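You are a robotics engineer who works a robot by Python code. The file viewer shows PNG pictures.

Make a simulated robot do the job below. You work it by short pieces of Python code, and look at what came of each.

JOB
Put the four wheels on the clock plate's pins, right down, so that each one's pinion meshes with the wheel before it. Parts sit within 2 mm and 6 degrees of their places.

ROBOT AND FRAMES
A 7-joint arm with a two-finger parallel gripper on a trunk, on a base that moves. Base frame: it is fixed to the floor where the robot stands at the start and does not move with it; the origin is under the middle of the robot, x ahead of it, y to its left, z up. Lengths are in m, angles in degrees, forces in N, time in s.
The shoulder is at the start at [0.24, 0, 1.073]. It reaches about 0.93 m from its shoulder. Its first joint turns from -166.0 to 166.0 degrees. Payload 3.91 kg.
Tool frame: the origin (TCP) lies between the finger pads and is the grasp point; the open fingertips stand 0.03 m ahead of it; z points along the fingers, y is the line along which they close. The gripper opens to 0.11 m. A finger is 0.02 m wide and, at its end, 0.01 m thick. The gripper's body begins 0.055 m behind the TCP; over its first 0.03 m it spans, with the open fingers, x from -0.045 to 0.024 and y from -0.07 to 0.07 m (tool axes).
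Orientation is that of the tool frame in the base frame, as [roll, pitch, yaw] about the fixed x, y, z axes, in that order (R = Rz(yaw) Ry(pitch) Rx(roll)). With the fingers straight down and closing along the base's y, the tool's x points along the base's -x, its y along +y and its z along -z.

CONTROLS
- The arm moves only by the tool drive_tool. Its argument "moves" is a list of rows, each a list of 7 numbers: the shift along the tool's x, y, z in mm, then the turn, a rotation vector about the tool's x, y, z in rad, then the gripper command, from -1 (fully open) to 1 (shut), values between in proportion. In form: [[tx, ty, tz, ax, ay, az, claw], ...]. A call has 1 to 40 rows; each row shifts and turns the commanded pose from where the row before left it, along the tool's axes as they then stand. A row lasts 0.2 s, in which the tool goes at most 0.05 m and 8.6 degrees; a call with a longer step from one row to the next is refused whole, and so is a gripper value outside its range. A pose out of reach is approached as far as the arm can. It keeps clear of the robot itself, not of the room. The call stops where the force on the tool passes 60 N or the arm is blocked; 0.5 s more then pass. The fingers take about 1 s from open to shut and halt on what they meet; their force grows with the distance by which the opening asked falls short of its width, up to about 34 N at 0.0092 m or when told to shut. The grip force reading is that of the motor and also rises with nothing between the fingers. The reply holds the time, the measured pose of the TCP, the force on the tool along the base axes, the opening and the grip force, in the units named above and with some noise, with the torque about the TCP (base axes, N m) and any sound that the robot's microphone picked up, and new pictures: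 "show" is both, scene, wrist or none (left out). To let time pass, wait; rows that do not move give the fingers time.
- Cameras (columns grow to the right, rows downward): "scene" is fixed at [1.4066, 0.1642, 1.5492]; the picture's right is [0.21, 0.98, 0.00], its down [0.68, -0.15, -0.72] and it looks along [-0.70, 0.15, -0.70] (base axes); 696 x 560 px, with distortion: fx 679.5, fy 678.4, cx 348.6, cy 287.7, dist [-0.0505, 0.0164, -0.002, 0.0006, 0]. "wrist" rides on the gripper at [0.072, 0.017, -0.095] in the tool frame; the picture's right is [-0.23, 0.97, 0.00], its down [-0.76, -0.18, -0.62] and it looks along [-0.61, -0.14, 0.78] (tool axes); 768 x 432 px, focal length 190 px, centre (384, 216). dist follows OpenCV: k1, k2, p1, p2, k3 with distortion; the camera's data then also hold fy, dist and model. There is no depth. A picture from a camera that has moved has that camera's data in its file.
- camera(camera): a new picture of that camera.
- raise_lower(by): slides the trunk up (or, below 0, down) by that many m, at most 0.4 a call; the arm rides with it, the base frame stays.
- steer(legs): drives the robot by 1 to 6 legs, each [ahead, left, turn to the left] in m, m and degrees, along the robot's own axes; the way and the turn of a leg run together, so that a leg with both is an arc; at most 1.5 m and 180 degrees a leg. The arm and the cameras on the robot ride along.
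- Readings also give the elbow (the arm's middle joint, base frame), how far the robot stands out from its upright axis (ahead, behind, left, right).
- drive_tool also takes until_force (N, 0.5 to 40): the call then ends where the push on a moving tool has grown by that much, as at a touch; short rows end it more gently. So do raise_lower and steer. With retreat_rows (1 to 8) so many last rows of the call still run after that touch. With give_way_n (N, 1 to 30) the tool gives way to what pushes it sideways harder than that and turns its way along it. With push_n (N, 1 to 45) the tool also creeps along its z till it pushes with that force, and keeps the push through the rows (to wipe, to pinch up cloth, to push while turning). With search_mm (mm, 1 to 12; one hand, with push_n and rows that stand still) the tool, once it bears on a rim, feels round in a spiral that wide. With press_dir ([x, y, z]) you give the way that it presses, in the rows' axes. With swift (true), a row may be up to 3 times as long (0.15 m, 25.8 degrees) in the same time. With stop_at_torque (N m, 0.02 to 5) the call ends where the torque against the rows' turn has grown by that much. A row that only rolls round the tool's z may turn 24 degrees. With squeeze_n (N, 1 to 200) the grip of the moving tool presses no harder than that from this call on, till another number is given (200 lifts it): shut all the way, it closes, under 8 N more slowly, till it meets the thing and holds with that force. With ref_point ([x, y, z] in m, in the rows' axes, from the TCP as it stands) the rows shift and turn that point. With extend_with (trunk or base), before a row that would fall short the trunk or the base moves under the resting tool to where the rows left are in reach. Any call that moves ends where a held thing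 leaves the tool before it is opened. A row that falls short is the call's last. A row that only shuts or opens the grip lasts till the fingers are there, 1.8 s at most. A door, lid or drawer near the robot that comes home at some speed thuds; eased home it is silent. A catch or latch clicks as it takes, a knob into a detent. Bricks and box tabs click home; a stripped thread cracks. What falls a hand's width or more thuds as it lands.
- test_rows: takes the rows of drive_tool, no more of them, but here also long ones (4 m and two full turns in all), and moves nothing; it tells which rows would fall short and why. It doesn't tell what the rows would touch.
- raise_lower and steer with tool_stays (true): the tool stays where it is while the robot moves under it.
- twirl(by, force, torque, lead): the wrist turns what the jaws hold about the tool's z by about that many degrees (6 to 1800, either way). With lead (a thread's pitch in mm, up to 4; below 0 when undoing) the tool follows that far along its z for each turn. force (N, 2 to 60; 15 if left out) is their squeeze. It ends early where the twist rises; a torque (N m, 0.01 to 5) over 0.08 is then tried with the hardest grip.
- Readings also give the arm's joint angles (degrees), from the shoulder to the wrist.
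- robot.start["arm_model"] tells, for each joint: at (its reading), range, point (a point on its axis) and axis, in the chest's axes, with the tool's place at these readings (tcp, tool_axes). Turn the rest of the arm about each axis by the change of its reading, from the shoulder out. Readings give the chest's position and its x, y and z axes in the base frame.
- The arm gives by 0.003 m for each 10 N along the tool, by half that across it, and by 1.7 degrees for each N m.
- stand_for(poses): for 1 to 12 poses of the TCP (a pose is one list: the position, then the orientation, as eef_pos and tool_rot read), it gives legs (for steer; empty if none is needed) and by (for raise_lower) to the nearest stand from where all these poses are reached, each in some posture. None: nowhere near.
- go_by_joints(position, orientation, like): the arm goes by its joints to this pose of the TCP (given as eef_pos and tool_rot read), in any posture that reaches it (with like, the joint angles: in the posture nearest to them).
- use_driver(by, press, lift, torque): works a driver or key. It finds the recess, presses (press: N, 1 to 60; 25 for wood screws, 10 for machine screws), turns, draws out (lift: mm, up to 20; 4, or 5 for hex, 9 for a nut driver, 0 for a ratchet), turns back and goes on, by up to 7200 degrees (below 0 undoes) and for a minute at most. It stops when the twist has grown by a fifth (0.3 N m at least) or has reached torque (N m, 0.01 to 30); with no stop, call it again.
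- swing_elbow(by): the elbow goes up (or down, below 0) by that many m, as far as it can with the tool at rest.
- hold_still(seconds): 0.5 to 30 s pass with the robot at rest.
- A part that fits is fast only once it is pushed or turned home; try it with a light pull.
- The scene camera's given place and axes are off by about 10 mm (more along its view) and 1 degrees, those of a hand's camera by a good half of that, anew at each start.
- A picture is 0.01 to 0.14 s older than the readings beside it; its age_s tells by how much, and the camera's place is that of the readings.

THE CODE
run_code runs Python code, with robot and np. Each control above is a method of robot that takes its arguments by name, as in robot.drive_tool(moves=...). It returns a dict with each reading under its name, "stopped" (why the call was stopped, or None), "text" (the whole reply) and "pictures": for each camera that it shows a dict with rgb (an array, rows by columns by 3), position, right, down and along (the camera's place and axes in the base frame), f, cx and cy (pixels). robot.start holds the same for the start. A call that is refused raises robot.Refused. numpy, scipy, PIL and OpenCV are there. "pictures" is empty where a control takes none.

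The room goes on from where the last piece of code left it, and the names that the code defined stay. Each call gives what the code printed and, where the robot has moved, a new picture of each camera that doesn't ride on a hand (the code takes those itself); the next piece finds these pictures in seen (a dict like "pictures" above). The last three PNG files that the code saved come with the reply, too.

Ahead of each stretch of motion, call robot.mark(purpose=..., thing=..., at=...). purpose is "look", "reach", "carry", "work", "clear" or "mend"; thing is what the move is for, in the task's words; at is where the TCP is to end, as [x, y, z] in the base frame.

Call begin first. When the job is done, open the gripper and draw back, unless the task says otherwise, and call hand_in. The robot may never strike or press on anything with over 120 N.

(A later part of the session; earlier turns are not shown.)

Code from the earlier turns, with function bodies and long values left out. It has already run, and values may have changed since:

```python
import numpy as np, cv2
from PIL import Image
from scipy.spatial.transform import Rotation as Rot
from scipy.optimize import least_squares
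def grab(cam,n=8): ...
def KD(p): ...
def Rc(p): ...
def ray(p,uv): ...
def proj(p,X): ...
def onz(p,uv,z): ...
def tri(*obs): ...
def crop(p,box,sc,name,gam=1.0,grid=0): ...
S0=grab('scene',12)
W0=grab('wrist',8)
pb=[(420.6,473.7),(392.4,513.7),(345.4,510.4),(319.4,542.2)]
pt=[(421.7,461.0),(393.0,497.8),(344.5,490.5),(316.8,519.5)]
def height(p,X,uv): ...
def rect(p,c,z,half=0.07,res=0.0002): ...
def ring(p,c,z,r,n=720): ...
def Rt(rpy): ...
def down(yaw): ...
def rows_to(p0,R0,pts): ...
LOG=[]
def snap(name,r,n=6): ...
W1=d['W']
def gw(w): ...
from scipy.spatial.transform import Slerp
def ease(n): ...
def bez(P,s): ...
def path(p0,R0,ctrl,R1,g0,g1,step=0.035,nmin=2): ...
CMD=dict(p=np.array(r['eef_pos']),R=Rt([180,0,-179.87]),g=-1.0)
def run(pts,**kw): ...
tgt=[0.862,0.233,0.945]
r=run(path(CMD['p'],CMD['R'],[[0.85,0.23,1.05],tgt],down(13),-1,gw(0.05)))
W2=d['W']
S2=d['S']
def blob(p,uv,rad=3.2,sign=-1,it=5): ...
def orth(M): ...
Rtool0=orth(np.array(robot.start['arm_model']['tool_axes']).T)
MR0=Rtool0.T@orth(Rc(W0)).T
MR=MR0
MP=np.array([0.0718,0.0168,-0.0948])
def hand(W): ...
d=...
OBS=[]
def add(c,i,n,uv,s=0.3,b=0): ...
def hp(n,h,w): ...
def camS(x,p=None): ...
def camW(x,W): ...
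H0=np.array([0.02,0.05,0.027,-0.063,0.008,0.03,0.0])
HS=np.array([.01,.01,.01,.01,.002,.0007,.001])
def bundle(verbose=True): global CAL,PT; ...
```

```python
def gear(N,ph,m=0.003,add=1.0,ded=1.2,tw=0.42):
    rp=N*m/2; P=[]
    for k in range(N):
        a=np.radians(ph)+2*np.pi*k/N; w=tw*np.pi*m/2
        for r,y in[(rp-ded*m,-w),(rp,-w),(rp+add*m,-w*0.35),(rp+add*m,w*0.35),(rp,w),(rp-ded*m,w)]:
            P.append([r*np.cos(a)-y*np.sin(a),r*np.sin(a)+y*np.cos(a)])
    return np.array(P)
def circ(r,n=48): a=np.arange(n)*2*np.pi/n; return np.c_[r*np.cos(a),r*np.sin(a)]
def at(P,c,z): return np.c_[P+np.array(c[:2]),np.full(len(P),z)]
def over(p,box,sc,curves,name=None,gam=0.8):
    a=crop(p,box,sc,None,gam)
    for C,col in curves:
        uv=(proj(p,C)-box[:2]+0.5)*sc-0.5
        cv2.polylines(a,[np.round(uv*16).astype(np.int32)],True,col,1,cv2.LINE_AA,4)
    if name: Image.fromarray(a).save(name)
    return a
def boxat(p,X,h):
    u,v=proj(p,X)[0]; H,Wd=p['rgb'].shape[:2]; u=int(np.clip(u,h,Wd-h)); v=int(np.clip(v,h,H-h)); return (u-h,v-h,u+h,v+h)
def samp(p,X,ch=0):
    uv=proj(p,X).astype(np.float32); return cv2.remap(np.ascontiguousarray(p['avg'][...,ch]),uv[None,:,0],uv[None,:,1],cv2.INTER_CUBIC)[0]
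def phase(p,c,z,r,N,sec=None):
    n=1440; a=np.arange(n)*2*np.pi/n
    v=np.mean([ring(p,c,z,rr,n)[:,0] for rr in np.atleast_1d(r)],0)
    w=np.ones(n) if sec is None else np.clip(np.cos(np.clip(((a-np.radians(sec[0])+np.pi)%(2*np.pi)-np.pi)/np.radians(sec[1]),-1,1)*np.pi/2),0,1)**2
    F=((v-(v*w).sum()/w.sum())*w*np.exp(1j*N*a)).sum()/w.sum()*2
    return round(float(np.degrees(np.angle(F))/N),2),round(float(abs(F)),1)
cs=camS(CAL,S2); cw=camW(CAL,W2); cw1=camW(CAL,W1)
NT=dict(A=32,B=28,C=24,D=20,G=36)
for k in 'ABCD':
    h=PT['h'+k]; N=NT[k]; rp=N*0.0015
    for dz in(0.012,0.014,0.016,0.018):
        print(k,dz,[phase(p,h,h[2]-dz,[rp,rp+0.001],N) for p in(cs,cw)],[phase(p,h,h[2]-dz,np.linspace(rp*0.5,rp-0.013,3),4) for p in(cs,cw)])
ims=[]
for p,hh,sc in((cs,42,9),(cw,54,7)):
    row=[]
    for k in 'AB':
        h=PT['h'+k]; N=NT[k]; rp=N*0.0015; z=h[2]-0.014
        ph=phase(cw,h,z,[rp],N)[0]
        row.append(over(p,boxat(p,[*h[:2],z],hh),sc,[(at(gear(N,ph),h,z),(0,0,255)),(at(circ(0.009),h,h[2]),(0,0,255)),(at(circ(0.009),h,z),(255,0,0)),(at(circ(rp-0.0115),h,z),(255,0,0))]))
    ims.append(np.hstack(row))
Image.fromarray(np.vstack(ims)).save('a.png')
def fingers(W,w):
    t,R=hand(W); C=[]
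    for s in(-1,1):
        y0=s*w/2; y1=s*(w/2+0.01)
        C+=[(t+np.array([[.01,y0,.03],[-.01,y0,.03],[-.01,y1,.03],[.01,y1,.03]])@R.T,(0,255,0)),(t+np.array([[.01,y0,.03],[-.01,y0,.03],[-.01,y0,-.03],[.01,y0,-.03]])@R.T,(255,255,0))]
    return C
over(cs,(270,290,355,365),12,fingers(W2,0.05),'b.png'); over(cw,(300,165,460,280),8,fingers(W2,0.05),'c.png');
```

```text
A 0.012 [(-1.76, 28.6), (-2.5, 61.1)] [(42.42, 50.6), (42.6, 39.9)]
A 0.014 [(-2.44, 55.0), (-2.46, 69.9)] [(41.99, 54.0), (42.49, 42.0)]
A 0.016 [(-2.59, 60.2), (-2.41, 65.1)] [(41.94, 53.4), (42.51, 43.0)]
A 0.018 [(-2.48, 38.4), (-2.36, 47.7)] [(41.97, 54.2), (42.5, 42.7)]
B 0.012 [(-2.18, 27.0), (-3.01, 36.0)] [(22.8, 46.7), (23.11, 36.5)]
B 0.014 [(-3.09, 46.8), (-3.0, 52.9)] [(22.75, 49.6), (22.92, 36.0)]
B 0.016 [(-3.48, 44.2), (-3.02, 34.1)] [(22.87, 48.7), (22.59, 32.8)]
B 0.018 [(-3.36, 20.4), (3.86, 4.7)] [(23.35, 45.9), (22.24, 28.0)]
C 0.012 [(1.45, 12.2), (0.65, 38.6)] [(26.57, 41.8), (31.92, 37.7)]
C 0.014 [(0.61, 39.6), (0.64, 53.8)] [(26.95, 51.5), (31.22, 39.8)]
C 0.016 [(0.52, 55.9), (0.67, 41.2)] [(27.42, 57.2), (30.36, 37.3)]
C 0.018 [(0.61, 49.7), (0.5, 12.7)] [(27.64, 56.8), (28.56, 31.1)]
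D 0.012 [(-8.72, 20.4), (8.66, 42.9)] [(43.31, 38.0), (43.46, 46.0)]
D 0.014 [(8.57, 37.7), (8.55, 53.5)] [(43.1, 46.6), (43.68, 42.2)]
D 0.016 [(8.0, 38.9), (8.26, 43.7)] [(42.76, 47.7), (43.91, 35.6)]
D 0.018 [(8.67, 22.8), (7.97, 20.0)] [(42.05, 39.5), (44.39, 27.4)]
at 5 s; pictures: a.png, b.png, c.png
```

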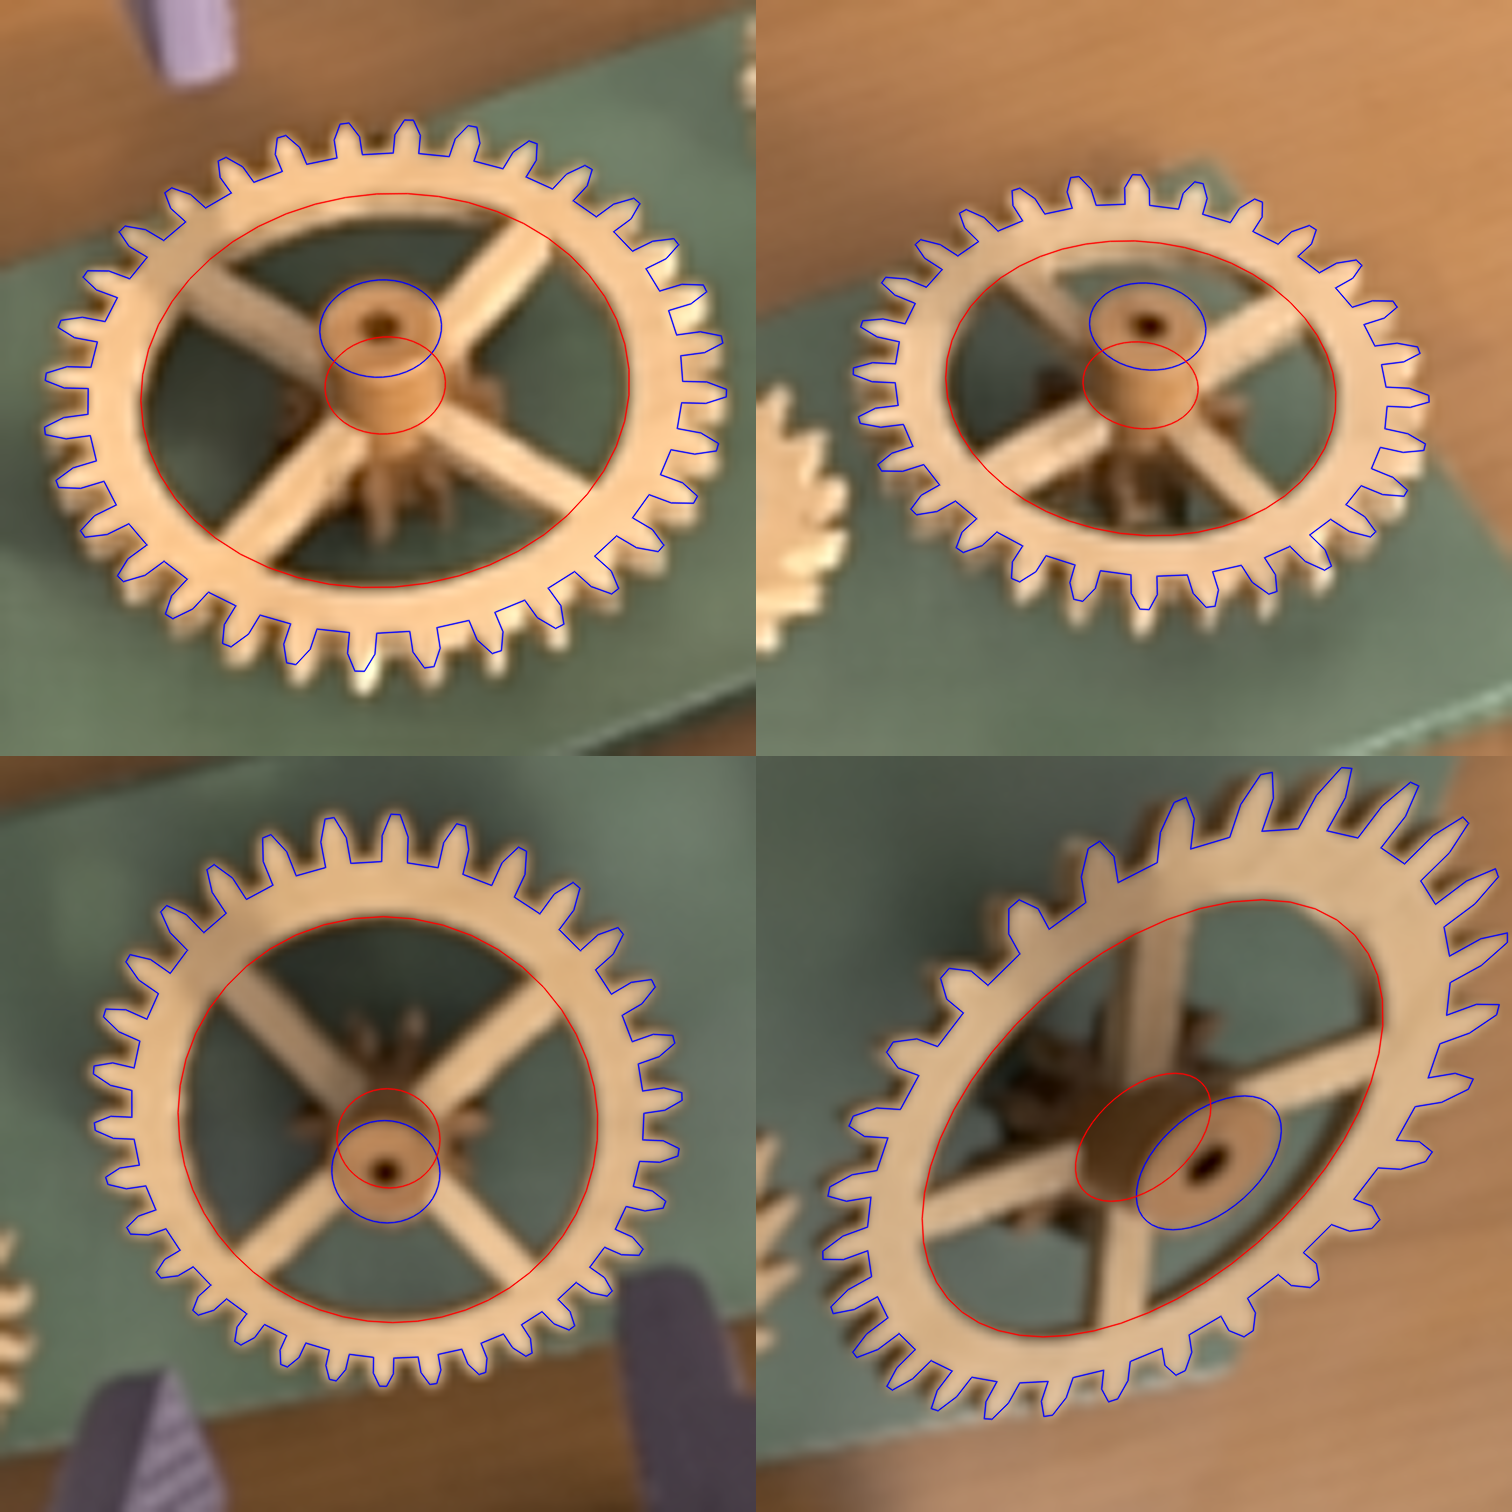

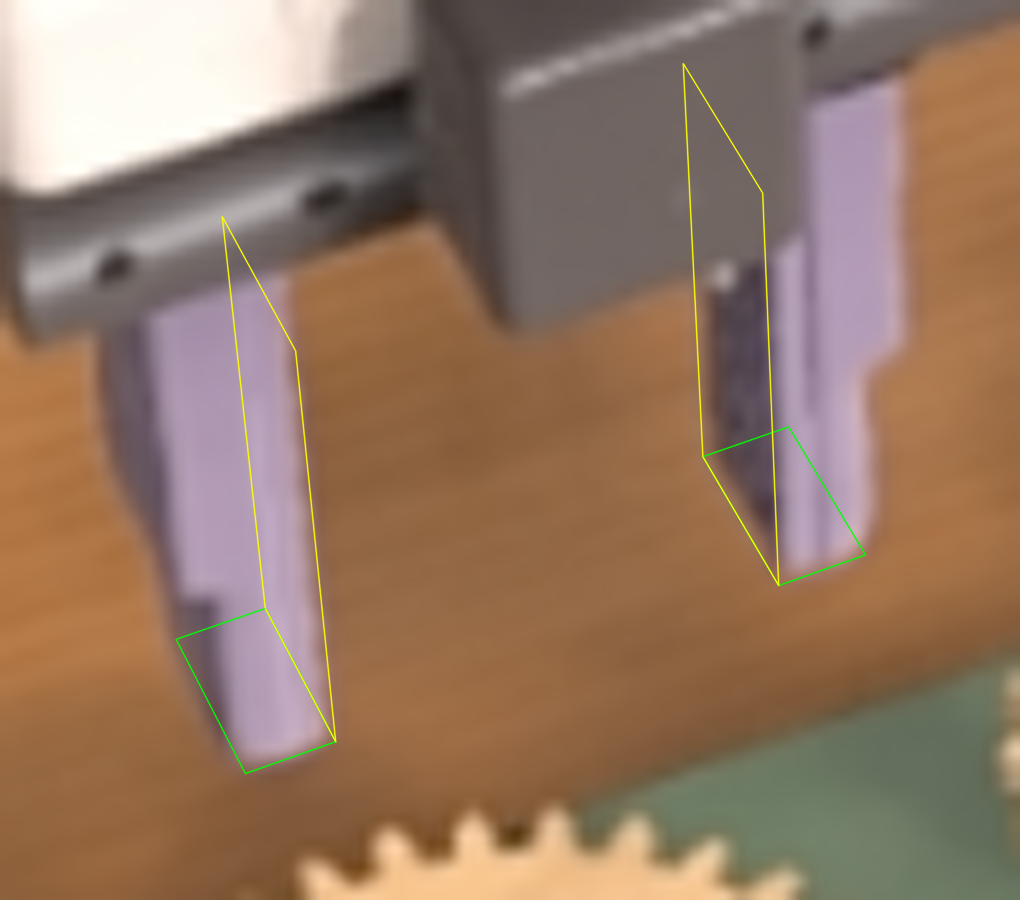

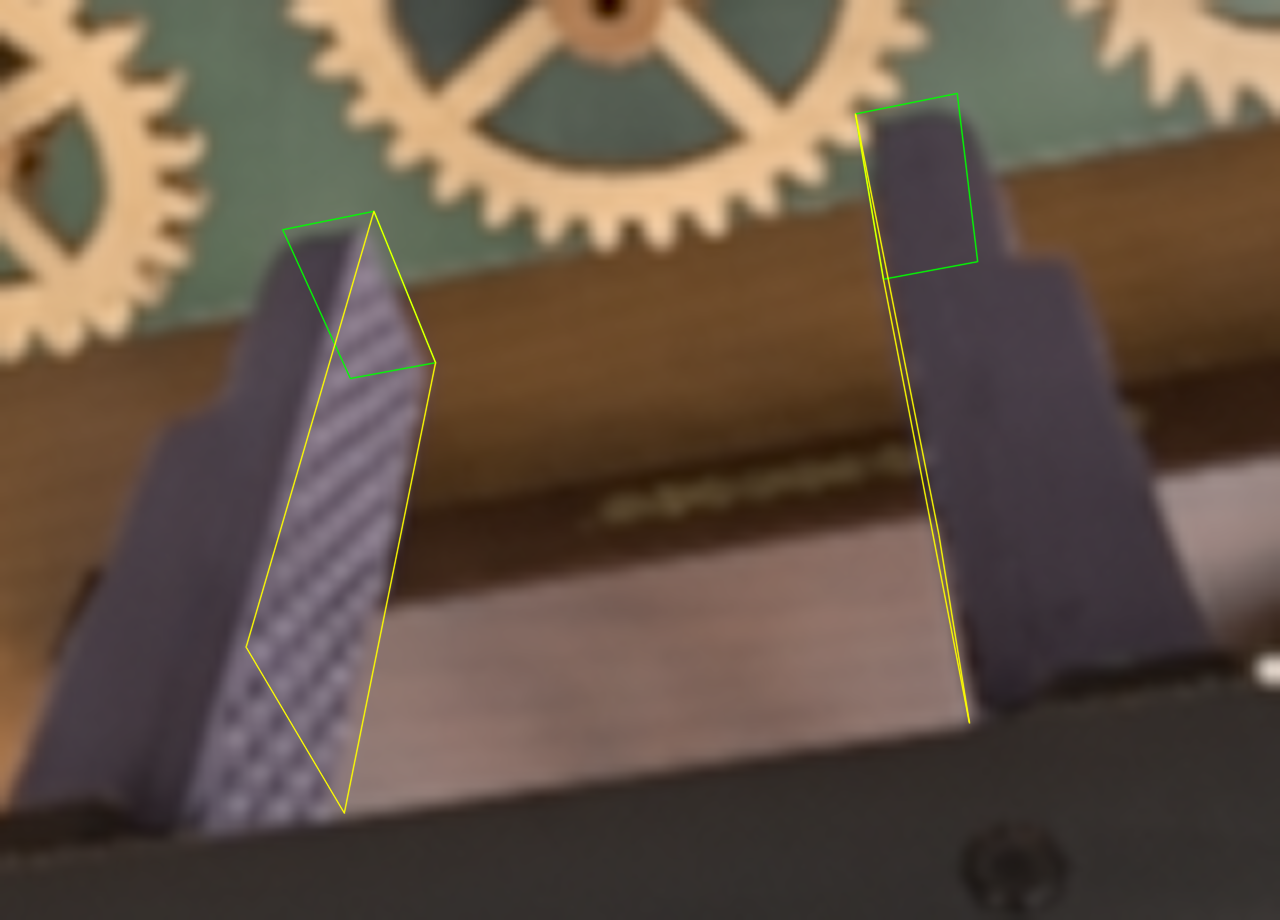

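```python
tgt=[*PT['hA'][:2],0.868]
robot.mark(purpose='reach',thing='largest wheel',at=[float(v) for v in tgt])
r=run(path(CMD['p'],CMD['R'],[[tgt[0],tgt[1],0.91],tgt],down(13),CMD['g'],gw(0.036),step=0.025))
d=snap('atA',r); W3=d['W'];S3=d['S']; print(hand(W3)[0],Rot.from_matrix(hand(W3)[1]).as_euler('xyz',degrees=True))
cw=camW(CAL,W3); cs=camS(CAL,S3)
def addknown(i,names,rad=4,show=True):
    cw=camW(CAL,LOG[i]['W'])
    for n in names:
        uv=proj(cw,PT[n])[0]; dist=np.linalg.norm(PT[n]-cw['position']); dep=(PT[n]-cw['position'])@cw['along']
        add('W',i,n,uv,0.2,0.0048*190/dep); print(n,(OBS[-1][3]-uv).round(2))
def addscrews(i,js=(0,1,3)):
    t,R=hand(LOG[i]['W'])
    for j in js:
        uv=proj(camS(CAL),t+R@hp('@s%d'%j,CAL[12:19],0))[0]; b=blob(LOG[i]['S'],uv,2.5); print('screw',j,uv.round(2),(b-uv).round(2))
addknown(3,['hA','hB','hC','hD'])
for i in range(4): addscrews(i)
over(cw,(100,60,768,300),2,[(at(circ(0.009),PT['h'+k],PT['h'+k][2]),(0,0,255)) for k in 'ABCD'],'a.png')
over(cw,(295,110,465,260),8,[(at(circ(0.009),PT['h'+k],PT['h'+k][2]),(0,0,255)) for k in 'A']+fingers(W3,0.036),'b.png',gam=0.6)
crop(cs,(255,295,375,430),9,'c.png',grid=10);
```

```text
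cmd [0.8673 0.2269 0.868 ] [ 180.    0. -167.] | stopped: None
{'clock': 6.1, 'eef_pos': [0.8672, 0.2265, 0.8686], 'tool_rot': [179.9, 0.0, -166.9], 'contact_force': [-0.9, 0.7, 0.4], 'moment': [-0.05, -0.01, 0.02], 'width': 0.0364, 'gripper_force': 0.1, 'joint angles': [52.3, 91.3, -90.6, 125.5, -89.2, 88.7, -119.7], 'elbow': [0.7315, -0.1081, 1.079], 'chest position': [0.3824, 0.1541, 1.0739]}
[0.86667115 0.22630345 0.86824711] [ 1.79921077e+02 -2.38186924e-02 -1.66842124e+02]
hA [-0.57 -1.98]
hB [-1.5  -2.91]
hC [ 0.08 -1.79]
hD [-1.1  -2.82]
screw 0 [82.94 44.89] [-0.02 -0.11]
screw 1 [98.73 43.17] [ 0.02 -0.2 ]
screw 3 [152.49  37.38] [-0.14 -0.3 ]
screw 0 [209.59 124.74] [-0.11  0.24]
screw 1 [228.32 122.46] [0.24 0.32]
screw 3 [291.81 114.84] [-0.12  0.26]
screw 0 [279.08 311.49] [0.07 0.59]
screw 1 [296.26 305.78] [1.5  0.89]
screw 3 [353.41 286.78] [-0.04  0.55]
screw 0 [280.53 360.02] [0.3  0.27]
screw 1 [296.61 354.3 ] [4.23 0.87]
screw 3 [350.22 335.18] [0.5  0.16]
at 6 s; pictures: scene, a.png, b.png, c.png
```

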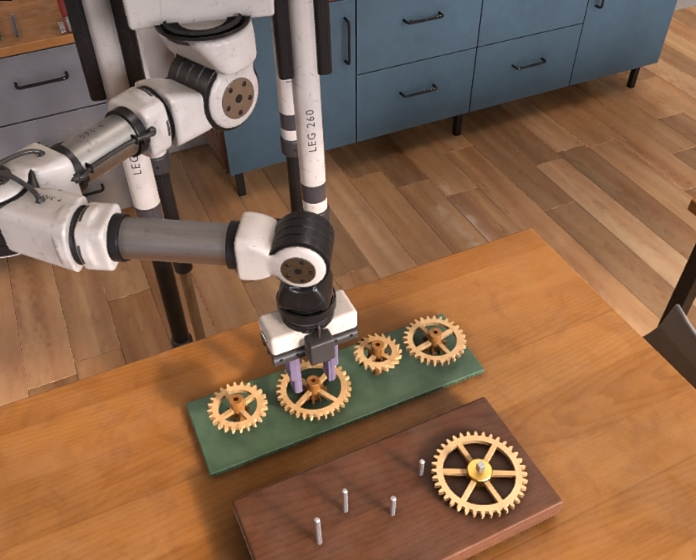

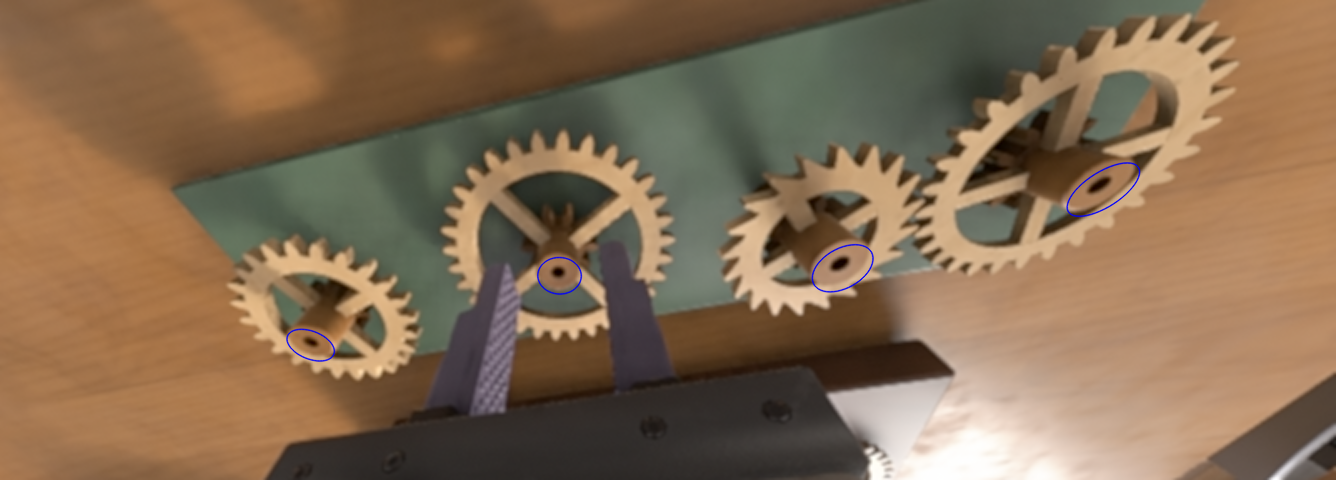

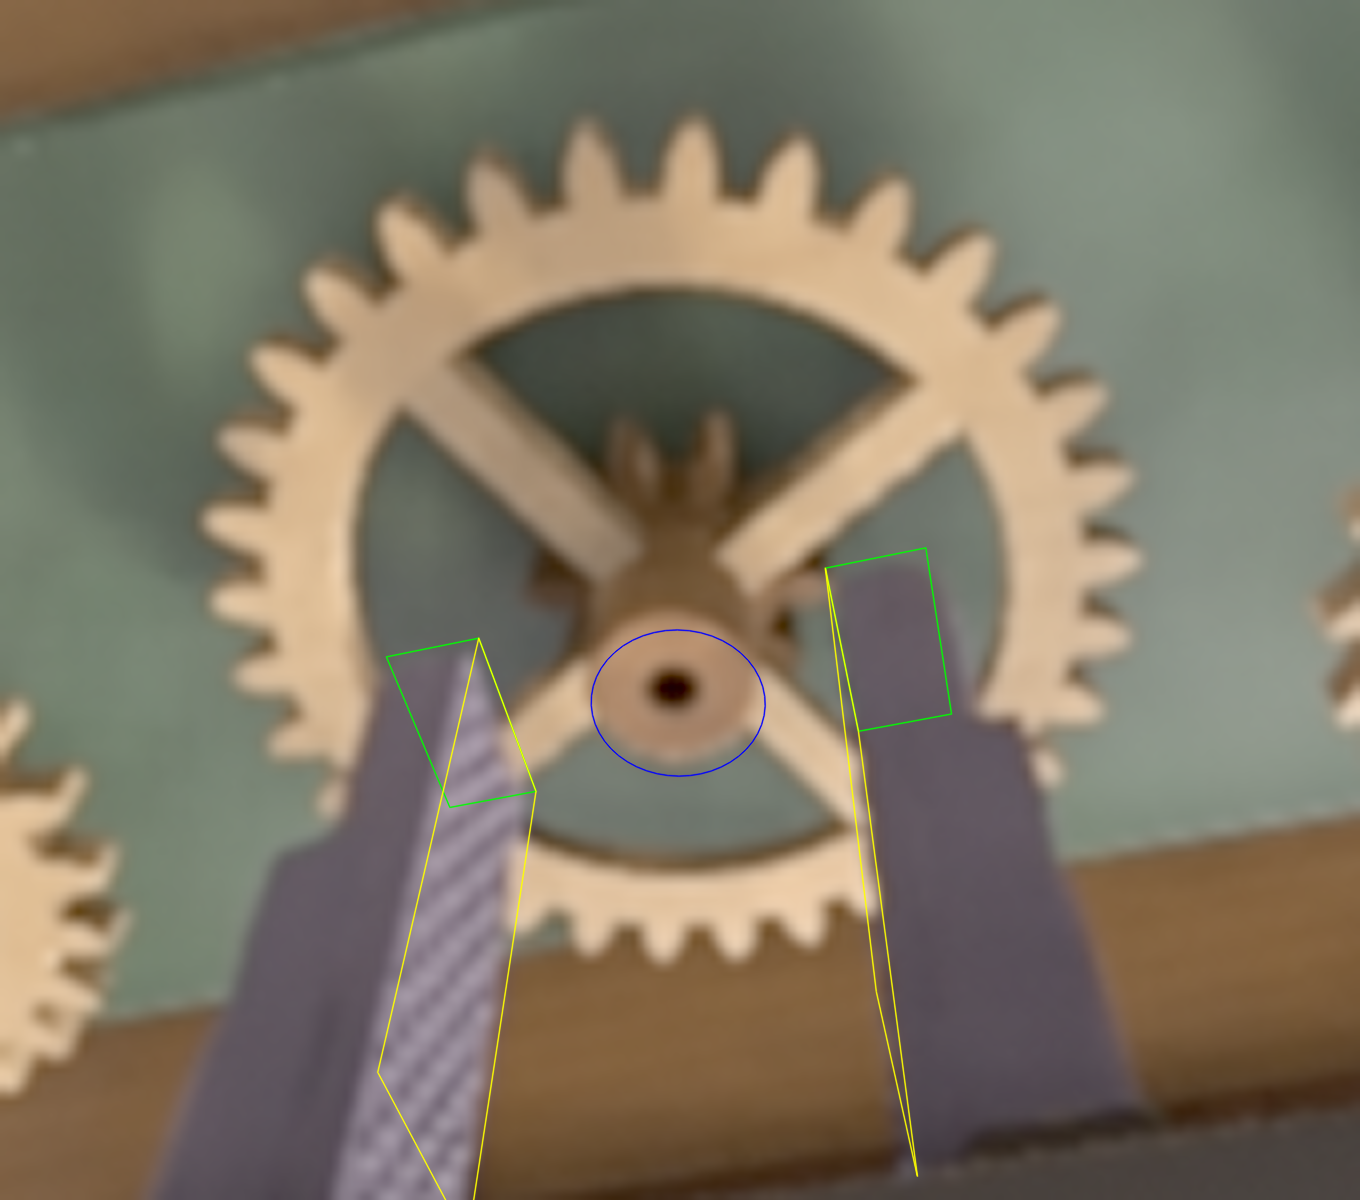

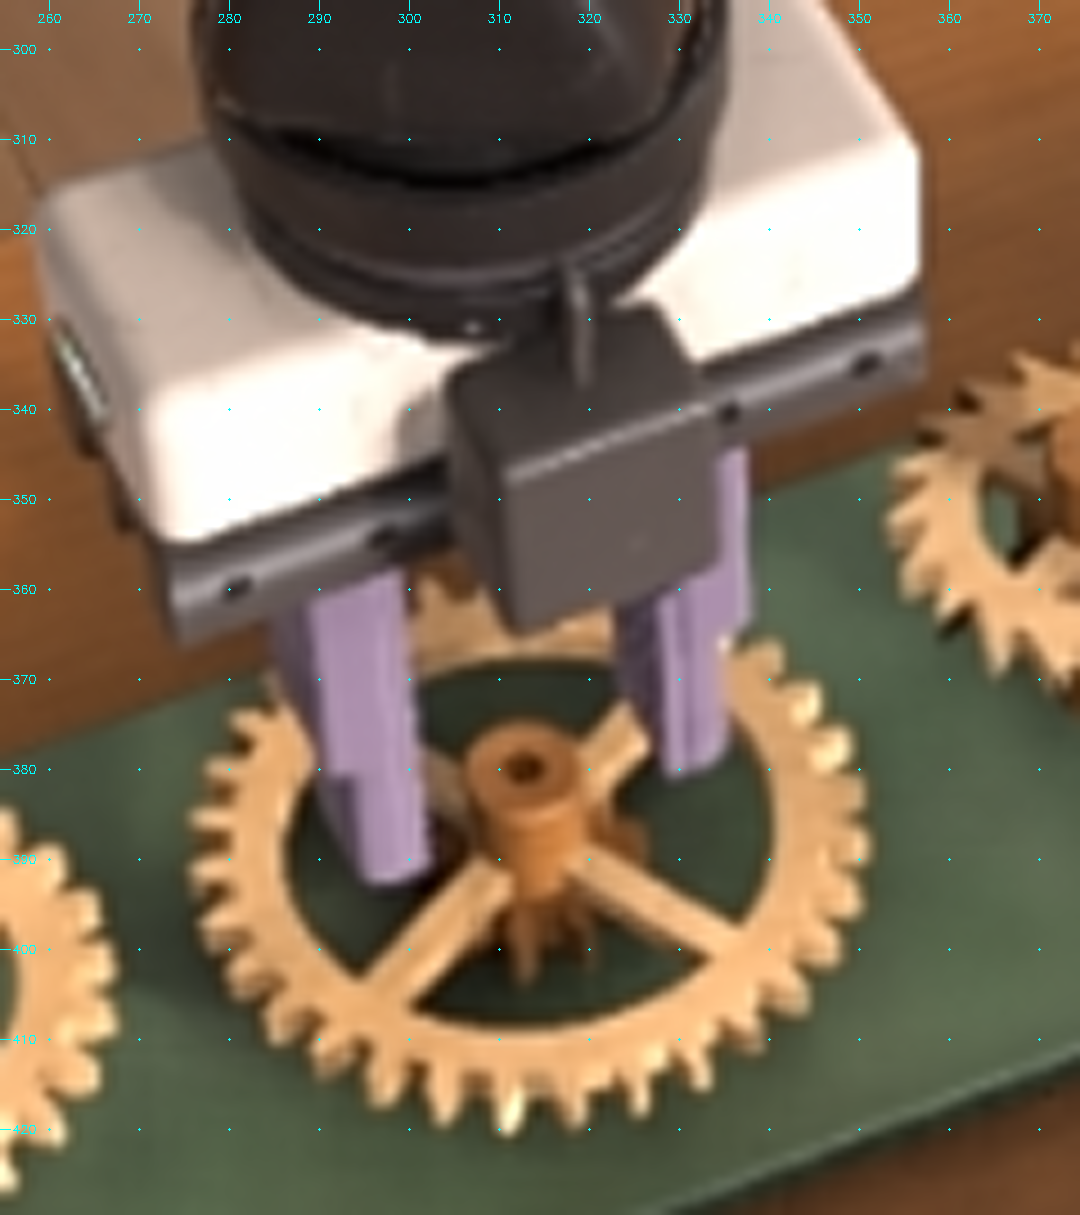

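```python
Wn=grab('wrist',6); print(Wn['position'],W3['position'],Wn['along'],W3['along'])
for o in OBS[-4:]: print(o[2],o[3].round(2),np.round(blob(Wn,o[3],5),2))
for j,uv in enumerate([(280.7,359.9),(296.8,354.2),(335.3,340.3),(350.7,334.9)]): add('S',3,'@s%d'%j,uv,0.3)
def handc(i,x=None,E=None):
    t,R=hand(LOG[i]['W']); e=(E if E is not None else PE).get(i,np.zeros(6))
    return t+e[:3],Rot.from_rotvec(e[3:]).as_matrix()@R
def camH(x,W,t,R):
    p=dict(W); Q=R@Rot.from_rotvec(x[9:12]).as_matrix()@MR
    p.update(position=t+R@(MP+x[6:9]),right=Q[:,0],down=Q[:,1],along=Q[:,2],cx=383.5,cy=215.5); return p
def camI(i): return camH(CAL,LOG[i]['W'],*handc(i))
def fproj(p,X):
    c=(np.atleast_2d(X)-p['position'])@Rc(p).T; x=c[:,0]/c[:,2]; y=c[:,1]/c[:,2]
    if 'dist' in p:
        k1,k2,p1,p2,_=p['dist']; r2=x*x+y*y; f=1+k1*r2+k2*r2*r2
        x,y=x*f+2*p1*x*y+p2*(r2+2*x*x),y*f+p1*(r2+2*y*y)+2*p2*x*y
    return np.c_[p['f']*x+p['cx'],p.get('fy',p['f'])*y+p['cy']]
proj=lambda p,X: fproj(p,np.array(X,float))
def bundle(verbose=True,sp=0.0007,sr=0.002):
    global CAL,PT,PE
    names=sorted({o[2] for o in OBS if o[2][0]!='@'}); ids=sorted({o[1] for o in OBS}); n3=3*len(names)
    X0=[PT[n] if n in PT else tri(*[(camS(CAL) if c=='S' else camW(CAL,LOG[i][c]),uv) for c,i,m,uv,s in OBS if m==n])[0] for n in names]
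    x0=np.r_[CAL[:19],np.ravel(X0),np.zeros(6*len(ids))]
    def f(x,raw=False):
        P=dict(zip(names,x[19:19+n3].reshape(-1,3))); EE=x[19+n3:].reshape(-1,6); E=dict(zip(ids,EE))
        HH={i:handc(i,x,E) for i in ids}; cs=camS(x); cw={i:camH(x,LOG[i]['W'],*HH[i]) for i in ids}
        res=[]
        for c,i,n,uv,s in OBS:
            if n[0]=='@':
                t,R=HH[i]; X=t+R@hp(n,x[12:19],LOG[i]['r']['width'])
            else: X=P[n]
            e=proj(cs if c=='S' else cw[i],X)[0]-uv
            res.append(e if raw else e/s)
        if raw: return res
        zm=np.array([P['m%d'%k][2] for k in(1,2,3,4)]); zh=np.array([P['h'+k][2] for k in 'ABCD'])-np.arange(4)*0.009
        return np.r_[np.ravel(res),x[:3]/0.012,x[3:6]/0.017,x[6:9]/0.006,x[9:12]/0.01,(x[12:19]-H0)/HS,(zm-zm.mean())/0.0002,(zh-zh.mean())/0.0002,(P['p1'][2]-P['p2'][2])/0.0002,EE[:,:3].ravel()/sp,EE[:,3:].ravel()/sr]
    r=least_squares(f,x0,x_scale=0.001,loss='soft_l1',f_scale=2); CAL=r.x[:19]; PT=dict(zip(names,r.x[19:19+n3].reshape(-1,3))); PE=dict(zip(ids,r.x[19+n3:].reshape(-1,6)))
    sd=np.sqrt(np.diag(np.linalg.inv(r.jac.T@r.jac)))
    print('cost',r.cost,len(r.fun)-len(x0)); print('scene',(r.x[:6]*1000).round(1),(sd[:6]*1000).round(1)); print('wrist',(r.x[6:12]*1000).round(1),(sd[6:12]*1000).round(1)); print('hand',(r.x[12:19]*1000).round(1))
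    for n,s in zip(names,sd[19:19+n3].reshape(-1,3)): print(n,PT[n].round(4),(s*1000).round(1))
    for i in ids: print('pose',i,LOG[i]['name'],(PE[i]*1000).round(1))
    if verbose:
        for o,e in zip(OBS,f(r.x,True)):
            if np.abs(e).max()>1.5*o[4]: print(o[:3],e.round(2))
PE={}
bundle()
t,R=handc(3); print('hub in hand',R.T@(PT['hA']-t))
```

```text
[0.793  0.2262 0.9631] [0.793  0.2262 0.9631] [ 0.6228  0.0014 -0.7824] [ 0.6228  0.0014 -0.7824]
hA [378.7  195.72] [378.68 195.68]
hB [649.16 151.98] [649.14 152.02]
hC [255.1  230.57] [255.09 230.56]
hD [519.46 191.37] [519.47 191.39]
cost 18.872107583519096 96
scene [ 12.3   5.7  14.3 -13.7  -6.6   9.8] [1.8 2.2 3.1 2.  3.1 2.2]
wrist [ 11.1   6.6 -10.4   1.    0.2  -3.2] [0.4 0.3 1.6 1.5 2.9 2.1]
hand [ 23.5  45.8  25.2 -65.5   8.8  30.2   1.4]
hA [0.8664 0.2266 0.8406] [0.7 0.5 1.7]
hB [0.8262 0.4069 0.8496] [0.8 0.8 1.7]
hC [0.889  0.1241 0.8587] [0.7 0.6 1.7]
hD [0.8457 0.3192 0.8676] [0.7 0.6 1.7]
m1 [0.8445 0.0544 0.8085] [0.9 0.8 1.8]
m2 [0.9601 0.08   0.8086] [1.1 0.9 1.8]
m3 [0.8746 0.4674 0.8086] [1.1 1.2 1.8]
m4 [0.7584 0.4414 0.8086] [1.  1.1 1.8]
p1 [1.0164 0.1055 0.8334] [1.2 0.9 1.9]
p2 [0.9355 0.4416 0.8334] [1.1 1.1 1.9]
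t1 [1.0272 0.3291 0.8628] [1.2 0.9 2.1]
pose 0 start [ 0.   0.2  0.4 -0.  -1.2  0.4]
pose 1 stand [-0.1 -0.1 -0.4 -0.3  0.7  0. ]
pose 2 overA [-0.3 -0.3 -0.7 -0.3  0.8  1. ]
pose 3 atA [ 0.4  0.1  0.7  0.9  0.1 -1.1]
hub in hand [0.00060861 0.0002974  0.02831345]
at 6 s; pictures: none, as the robot has not moved
```

```python
cs=camS(CAL,S0); cs2=camS(CAL,S2); cs3=camS(CAL,S3); cw2=camI(2); cw3=camI(3); cw1=camI(1)
zp=PT['p1'][2]
PB=[onz(cs,u,zp) for u in pb]
for X,u in zip(PB,pt): print(X.round(4),height(cs,X,u))
# great wheel
def fitwheel(p,c,z,N,rr=None):
    rp=N*0.0015; rr=rr or [rp,rp+0.001]
    from scipy.optimize import minimize
    def amp(x):
        n=720; a=np.arange(n)*2*np.pi/n
        v=np.mean([samp(p,at(circ(r,n),[c[0]+x[0]/1000,c[1]+x[1]/1000],z)) for r in rr],0); return (v*np.exp(1j*N*a)).mean()*2
    g=[(abs(amp((a,b))),a,b) for a in np.arange(-4,4.1,1) for b in np.arange(-4,4.1,1)]; x0=np.array(max(g)[1:])
    m=minimize(lambda x:-abs(amp(x)),x0,method='Nelder-Mead',options=dict(initial_simplex=[x0,x0+[.5,0],x0+[0,.5]],xatol=0.01))
    F=amp(m.x); return np.array([c[0]+m.x[0]/1000,c[1]+m.x[1]/1000,z]),round(np.degrees(np.angle(F))/N,2),round(abs(F),1)
for k in 'ABC':
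    f=fitwheel(cs,PT['h'+k],PT['h'+k][2]-0.014,NT[k]); print(k,((f[0]-PT['h'+k])*1000).round(1),f[1:])
    f=fitwheel(cw2,PT['h'+k],PT['h'+k][2]-0.014,NT[k]); print(k,((f[0]-PT['h'+k])*1000).round(1),f[1:])
Gf=fitwheel(cs,onz(cs,(479,471.5),zp+0.009),zp+0.009,36); print(Gf)
print([np.linalg.norm((a-b)[:2]).round(4) for a,b in zip([Gf[0]]+PB[:-1],PB)])
def rectp(p,c,z,N=None,ph=None,half=0.026,res=0.0001,gam=0.55):
    a=rect(p,c,z,half,res); a=((a/255.)**gam*255).astype(np.uint8).copy(); n=a.shape[0]
    px=lambda P:np.round(np.c_[n/2-P[:,1]/res,n/2-P[:,0]/res]*16).astype(np.int32)
    for d in range(0,360,10):
        u=np.array([np.cos(np.radians(d)),np.sin(np.radians(d))]); cv2.polylines(a,[px(np.array([u*0.020,u*0.0215]))],False,(0,255,255),1,cv2.LINE_AA,4)
        if d%30==0: q=px(np.array([u*0.0235]))[0]//16; cv2.putText(a,str(d),(int(q[0])-12,int(q[1])+4),0,0.4,(0,255,255),1)
    if ph is not None: cv2.polylines(a,[px(gear(N,ph,add=0.7,ded=1.5,tw=0.33))],True,(0,0,255),1,cv2.LINE_AA,4)
    return a
Image.fromarray(np.vstack([np.hstack([rectp(p,PT['h'+k],PT['h'+k][2]-0.0215) for p in(cs3,cw2,cw3)]) for k in 'AB'])).save('a.png')
Image.fromarray(np.vstack([np.hstack([rectp(p,PT['h'+k],PT['h'+k][2]-0.0215) for p in(cs3,cw2,cw3)]) for k in 'CD'])).save('b.png')
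over(cs,(405,420,540,530),10,[(at(gear(36,Gf[1]),Gf[0],zp+0.009),(0,0,255)),(at(circ(0.0425),Gf[0],zp+0.009),(255,0,0))],'c.png');
```

```text
[1.0271 0.3299 0.8334] (np.float64(0.02897315676794679), array([0.50068067, 0.06336322]))
[1.0699 0.2843 0.8334] (np.float64(0.03769989179242697), array([0.57757443, 0.04284529]))
[1.0546 0.2324 0.8334] (np.float64(0.0467670523075899), array([ 0.23231457, -0.00778203]))
[1.0861 0.1965 0.8334] (np.float64(0.05522344575549909), array([ 0.3157624 , -0.03168482]))
A [  1.    0.2 -14. ] (np.float64(-2.69), np.float64(62.7))
A [ -0.1  -0.1 -14. ] (np.float64(-2.52), np.float64(70.1))
B [  0.8   0.  -14. ] (np.float64(-3.44), np.float64(49.8))
B [  0.1   0.1 -14. ] (np.float64(-3.16), np.float64(53.0))
C [  1.6   0.5 -14. ] (np.float64(0.41), np.float64(59.3))
C [  0.2   0.2 -14. ] (np.float64(0.65), np.float64(54.3))
(array([1.04406708, 0.3961543 , 0.84239381]), np.float64(-4.71), np.float64(91.0))
[np.float64(0.0684), np.float64(0.0626), np.float64(0.0541), np.float64(0.0478)]
at 6 s; pictures: a.png, b.png, c.png
```

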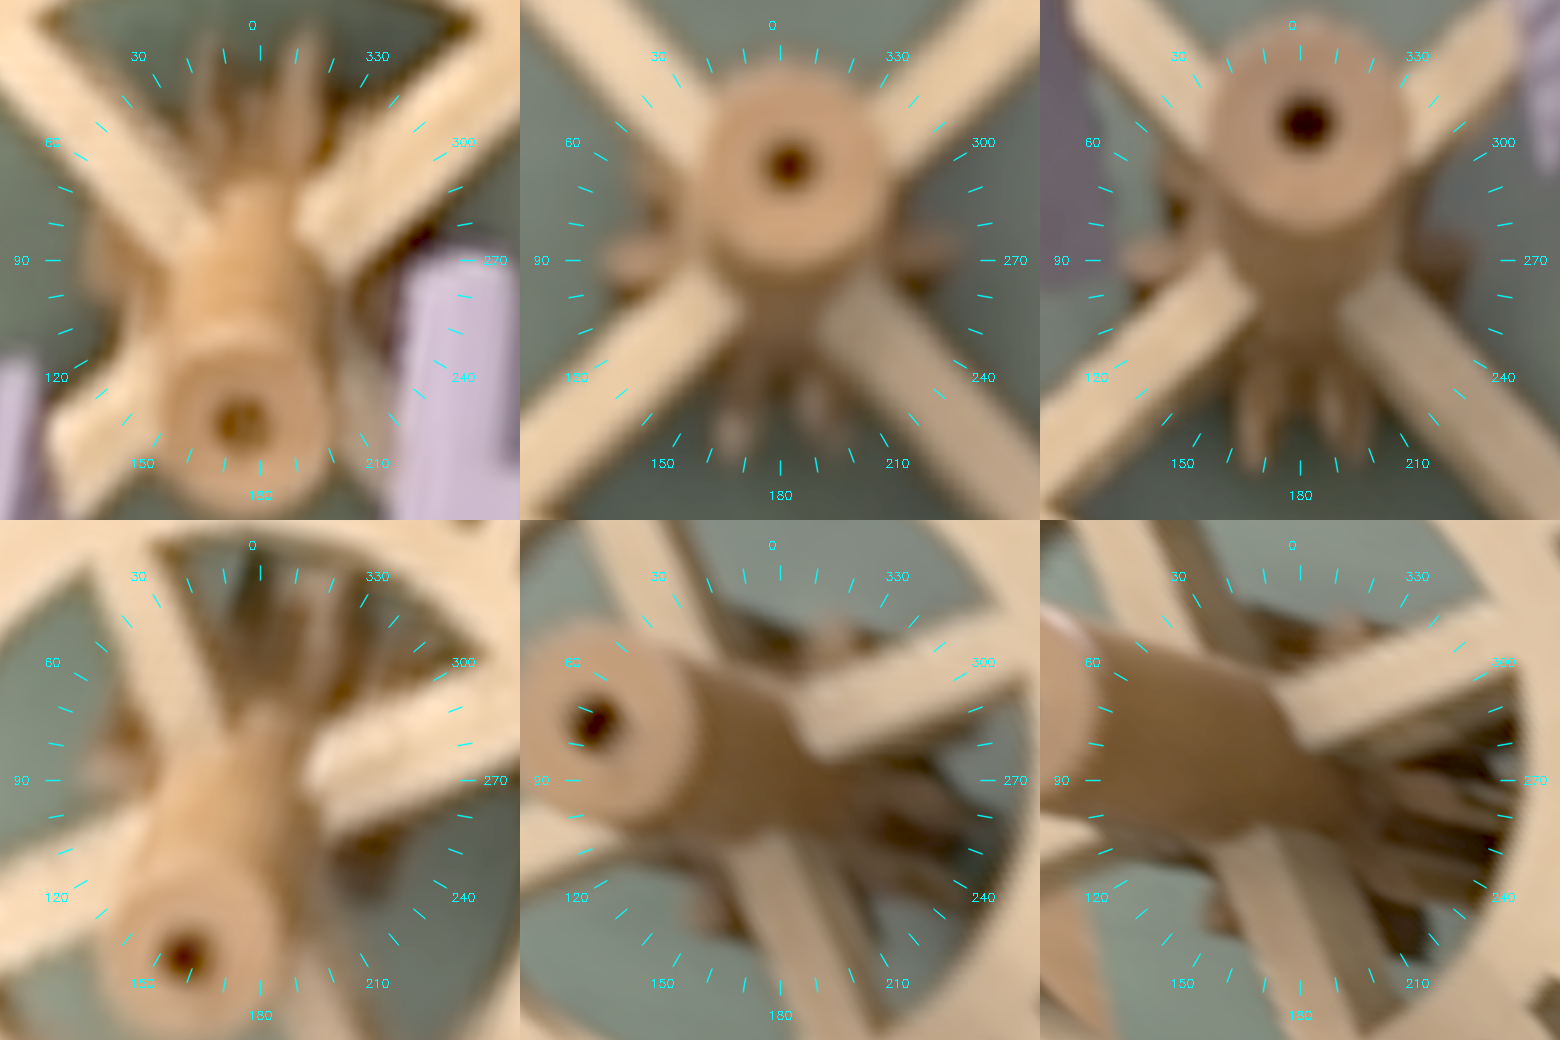

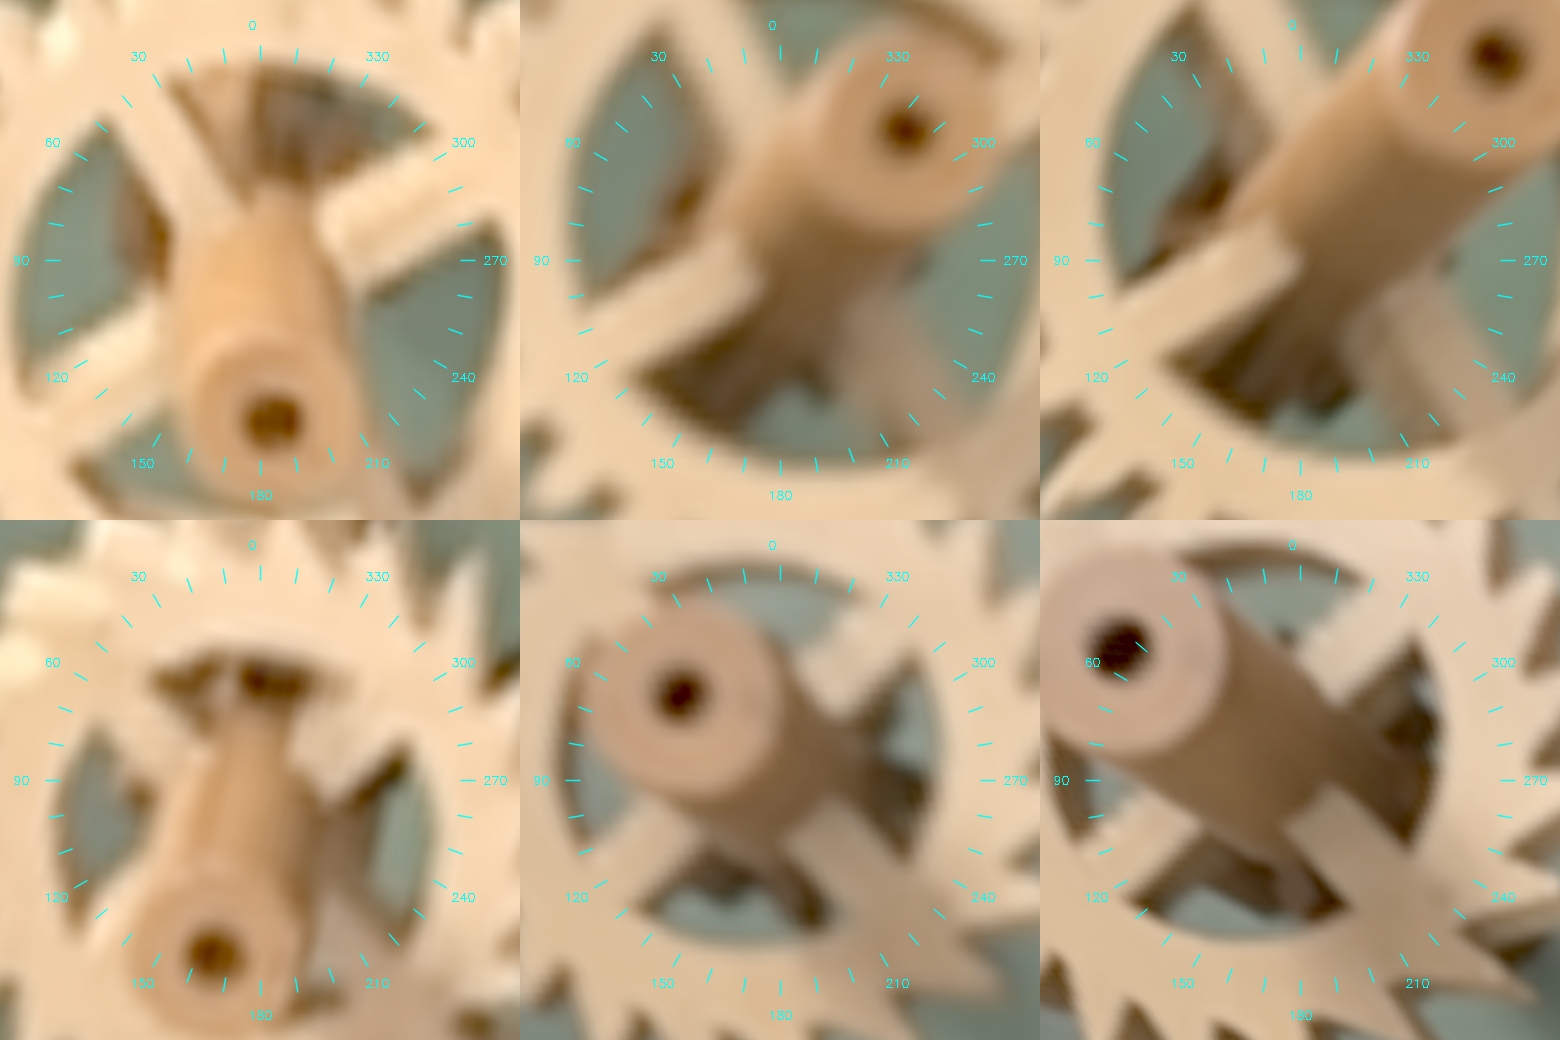

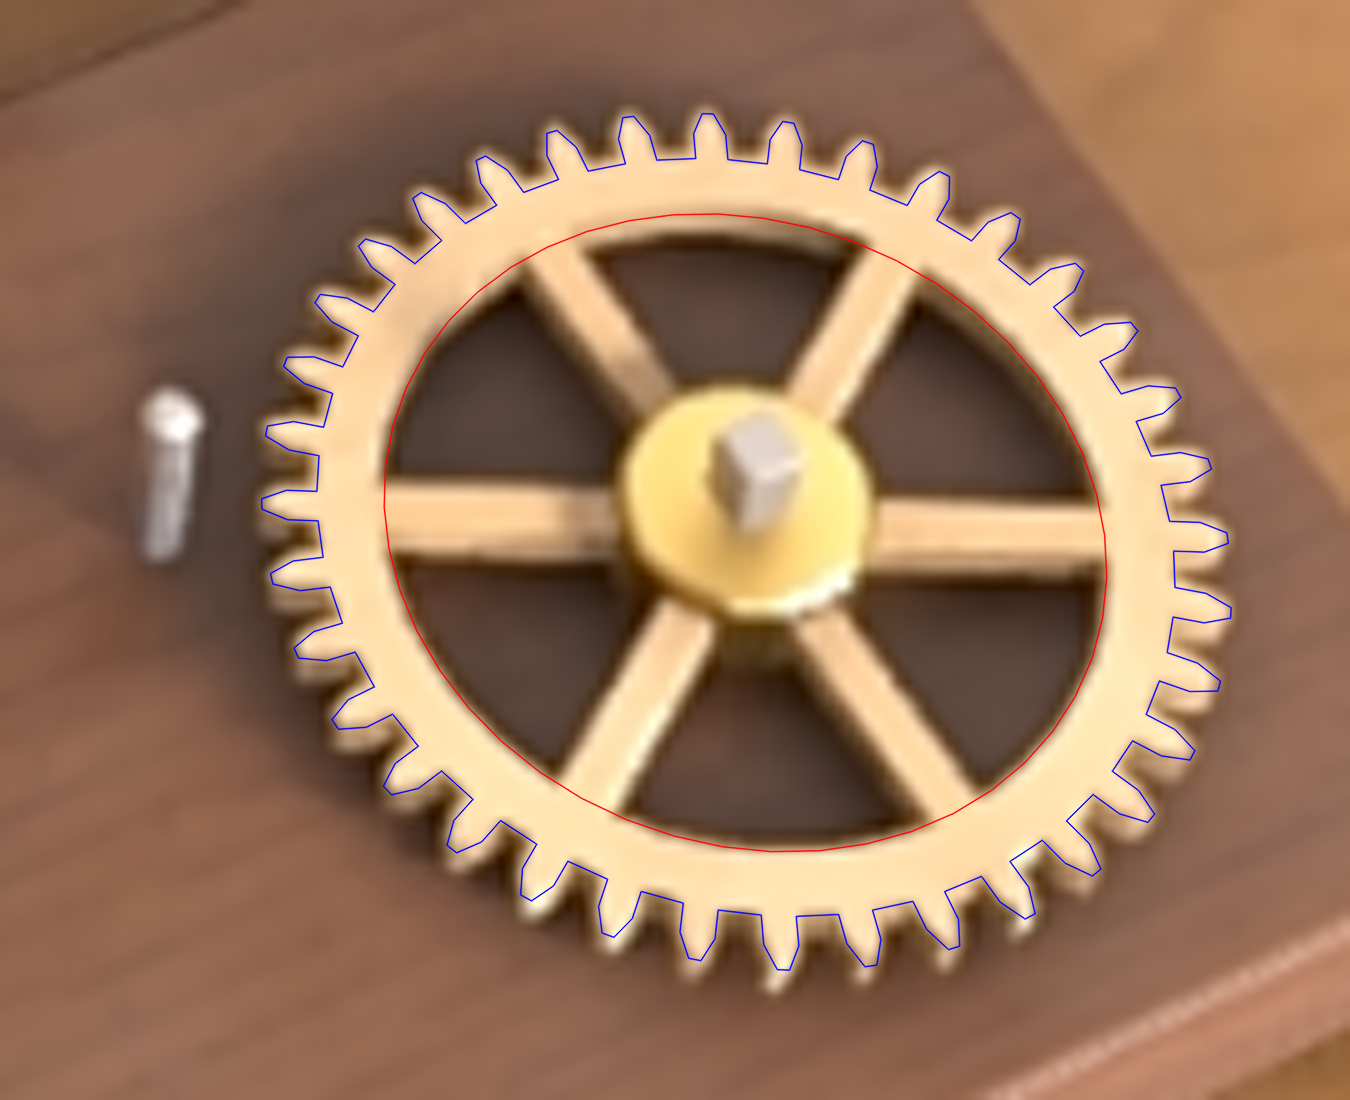

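```python
def ctl_now(d):
    t,R=hand(d['W']); print('hand',t.round(4),Rot.from_matrix(R).as_euler('xyz',degrees=True).round(2)); return t,R
tgt=CMD['p']+[-0.0005,0.0001,-0.0103]
robot.mark(purpose='reach',thing='largest wheel',at=[float(v) for v in tgt])
pts=path(CMD['p'],CMD['R'],[tgt],CMD['R'],CMD['g'],gw(0.028),nmin=3)+[(tgt,CMD['R'],1.0)]
r=run(pts,squeeze_n=30)
d=snap('gripA',r); t,R=ctl_now(d); cw=camW(CAL,d['W']); cs=camS(CAL,d['S'])
uv=blob(d['W'],proj(cw,PT['hA'])[0],6); print(uv,proj(cw,PT['hA']),R.T@(PT['hA']-t))
h=PT['hA']; cur=[(at(circ(0.009),h,h[2]),(0,0,255)),(at(gear(32,-2.5),h,h[2]-0.014),(0,0,255))]
over(cw,(295,110,465,260),8,cur,'b.png',gam=0.6); over(cs,(255,320,375,430),9,cur,'c.png');
```

```text
cmd [0.8668 0.227  0.8577] [ 180.    0. -167.] | stopped: None
{'clock': 7.7, 'eef_pos': [0.8657, 0.226, 0.8581], 'tool_rot': [179.9, 0.0, -166.9], 'contact_force': [0.3, 0.2, -0.2], 'moment': [-0.02, 0.02, -0.01], 'width': 0.017, 'gripper_force': 22.0, 'joint angles': [52.3, 90.6, -92.0, 125.7, -90.6, 87.9, -119.6], 'elbow': [0.7291, -0.1101, 1.0761], 'chest position': [0.3824, 0.1541, 1.0739]}
hand [0.8661 0.2261 0.8572] [ 1.7988e+02  3.0000e-02 -1.6694e+02]
(378.29146108730095, 203.9078944162137) [[378.90802837 204.80193553]] [-0.00035269  0.00042819  0.01659286]
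at 8 s; pictures: scene, b.png, c.png
```

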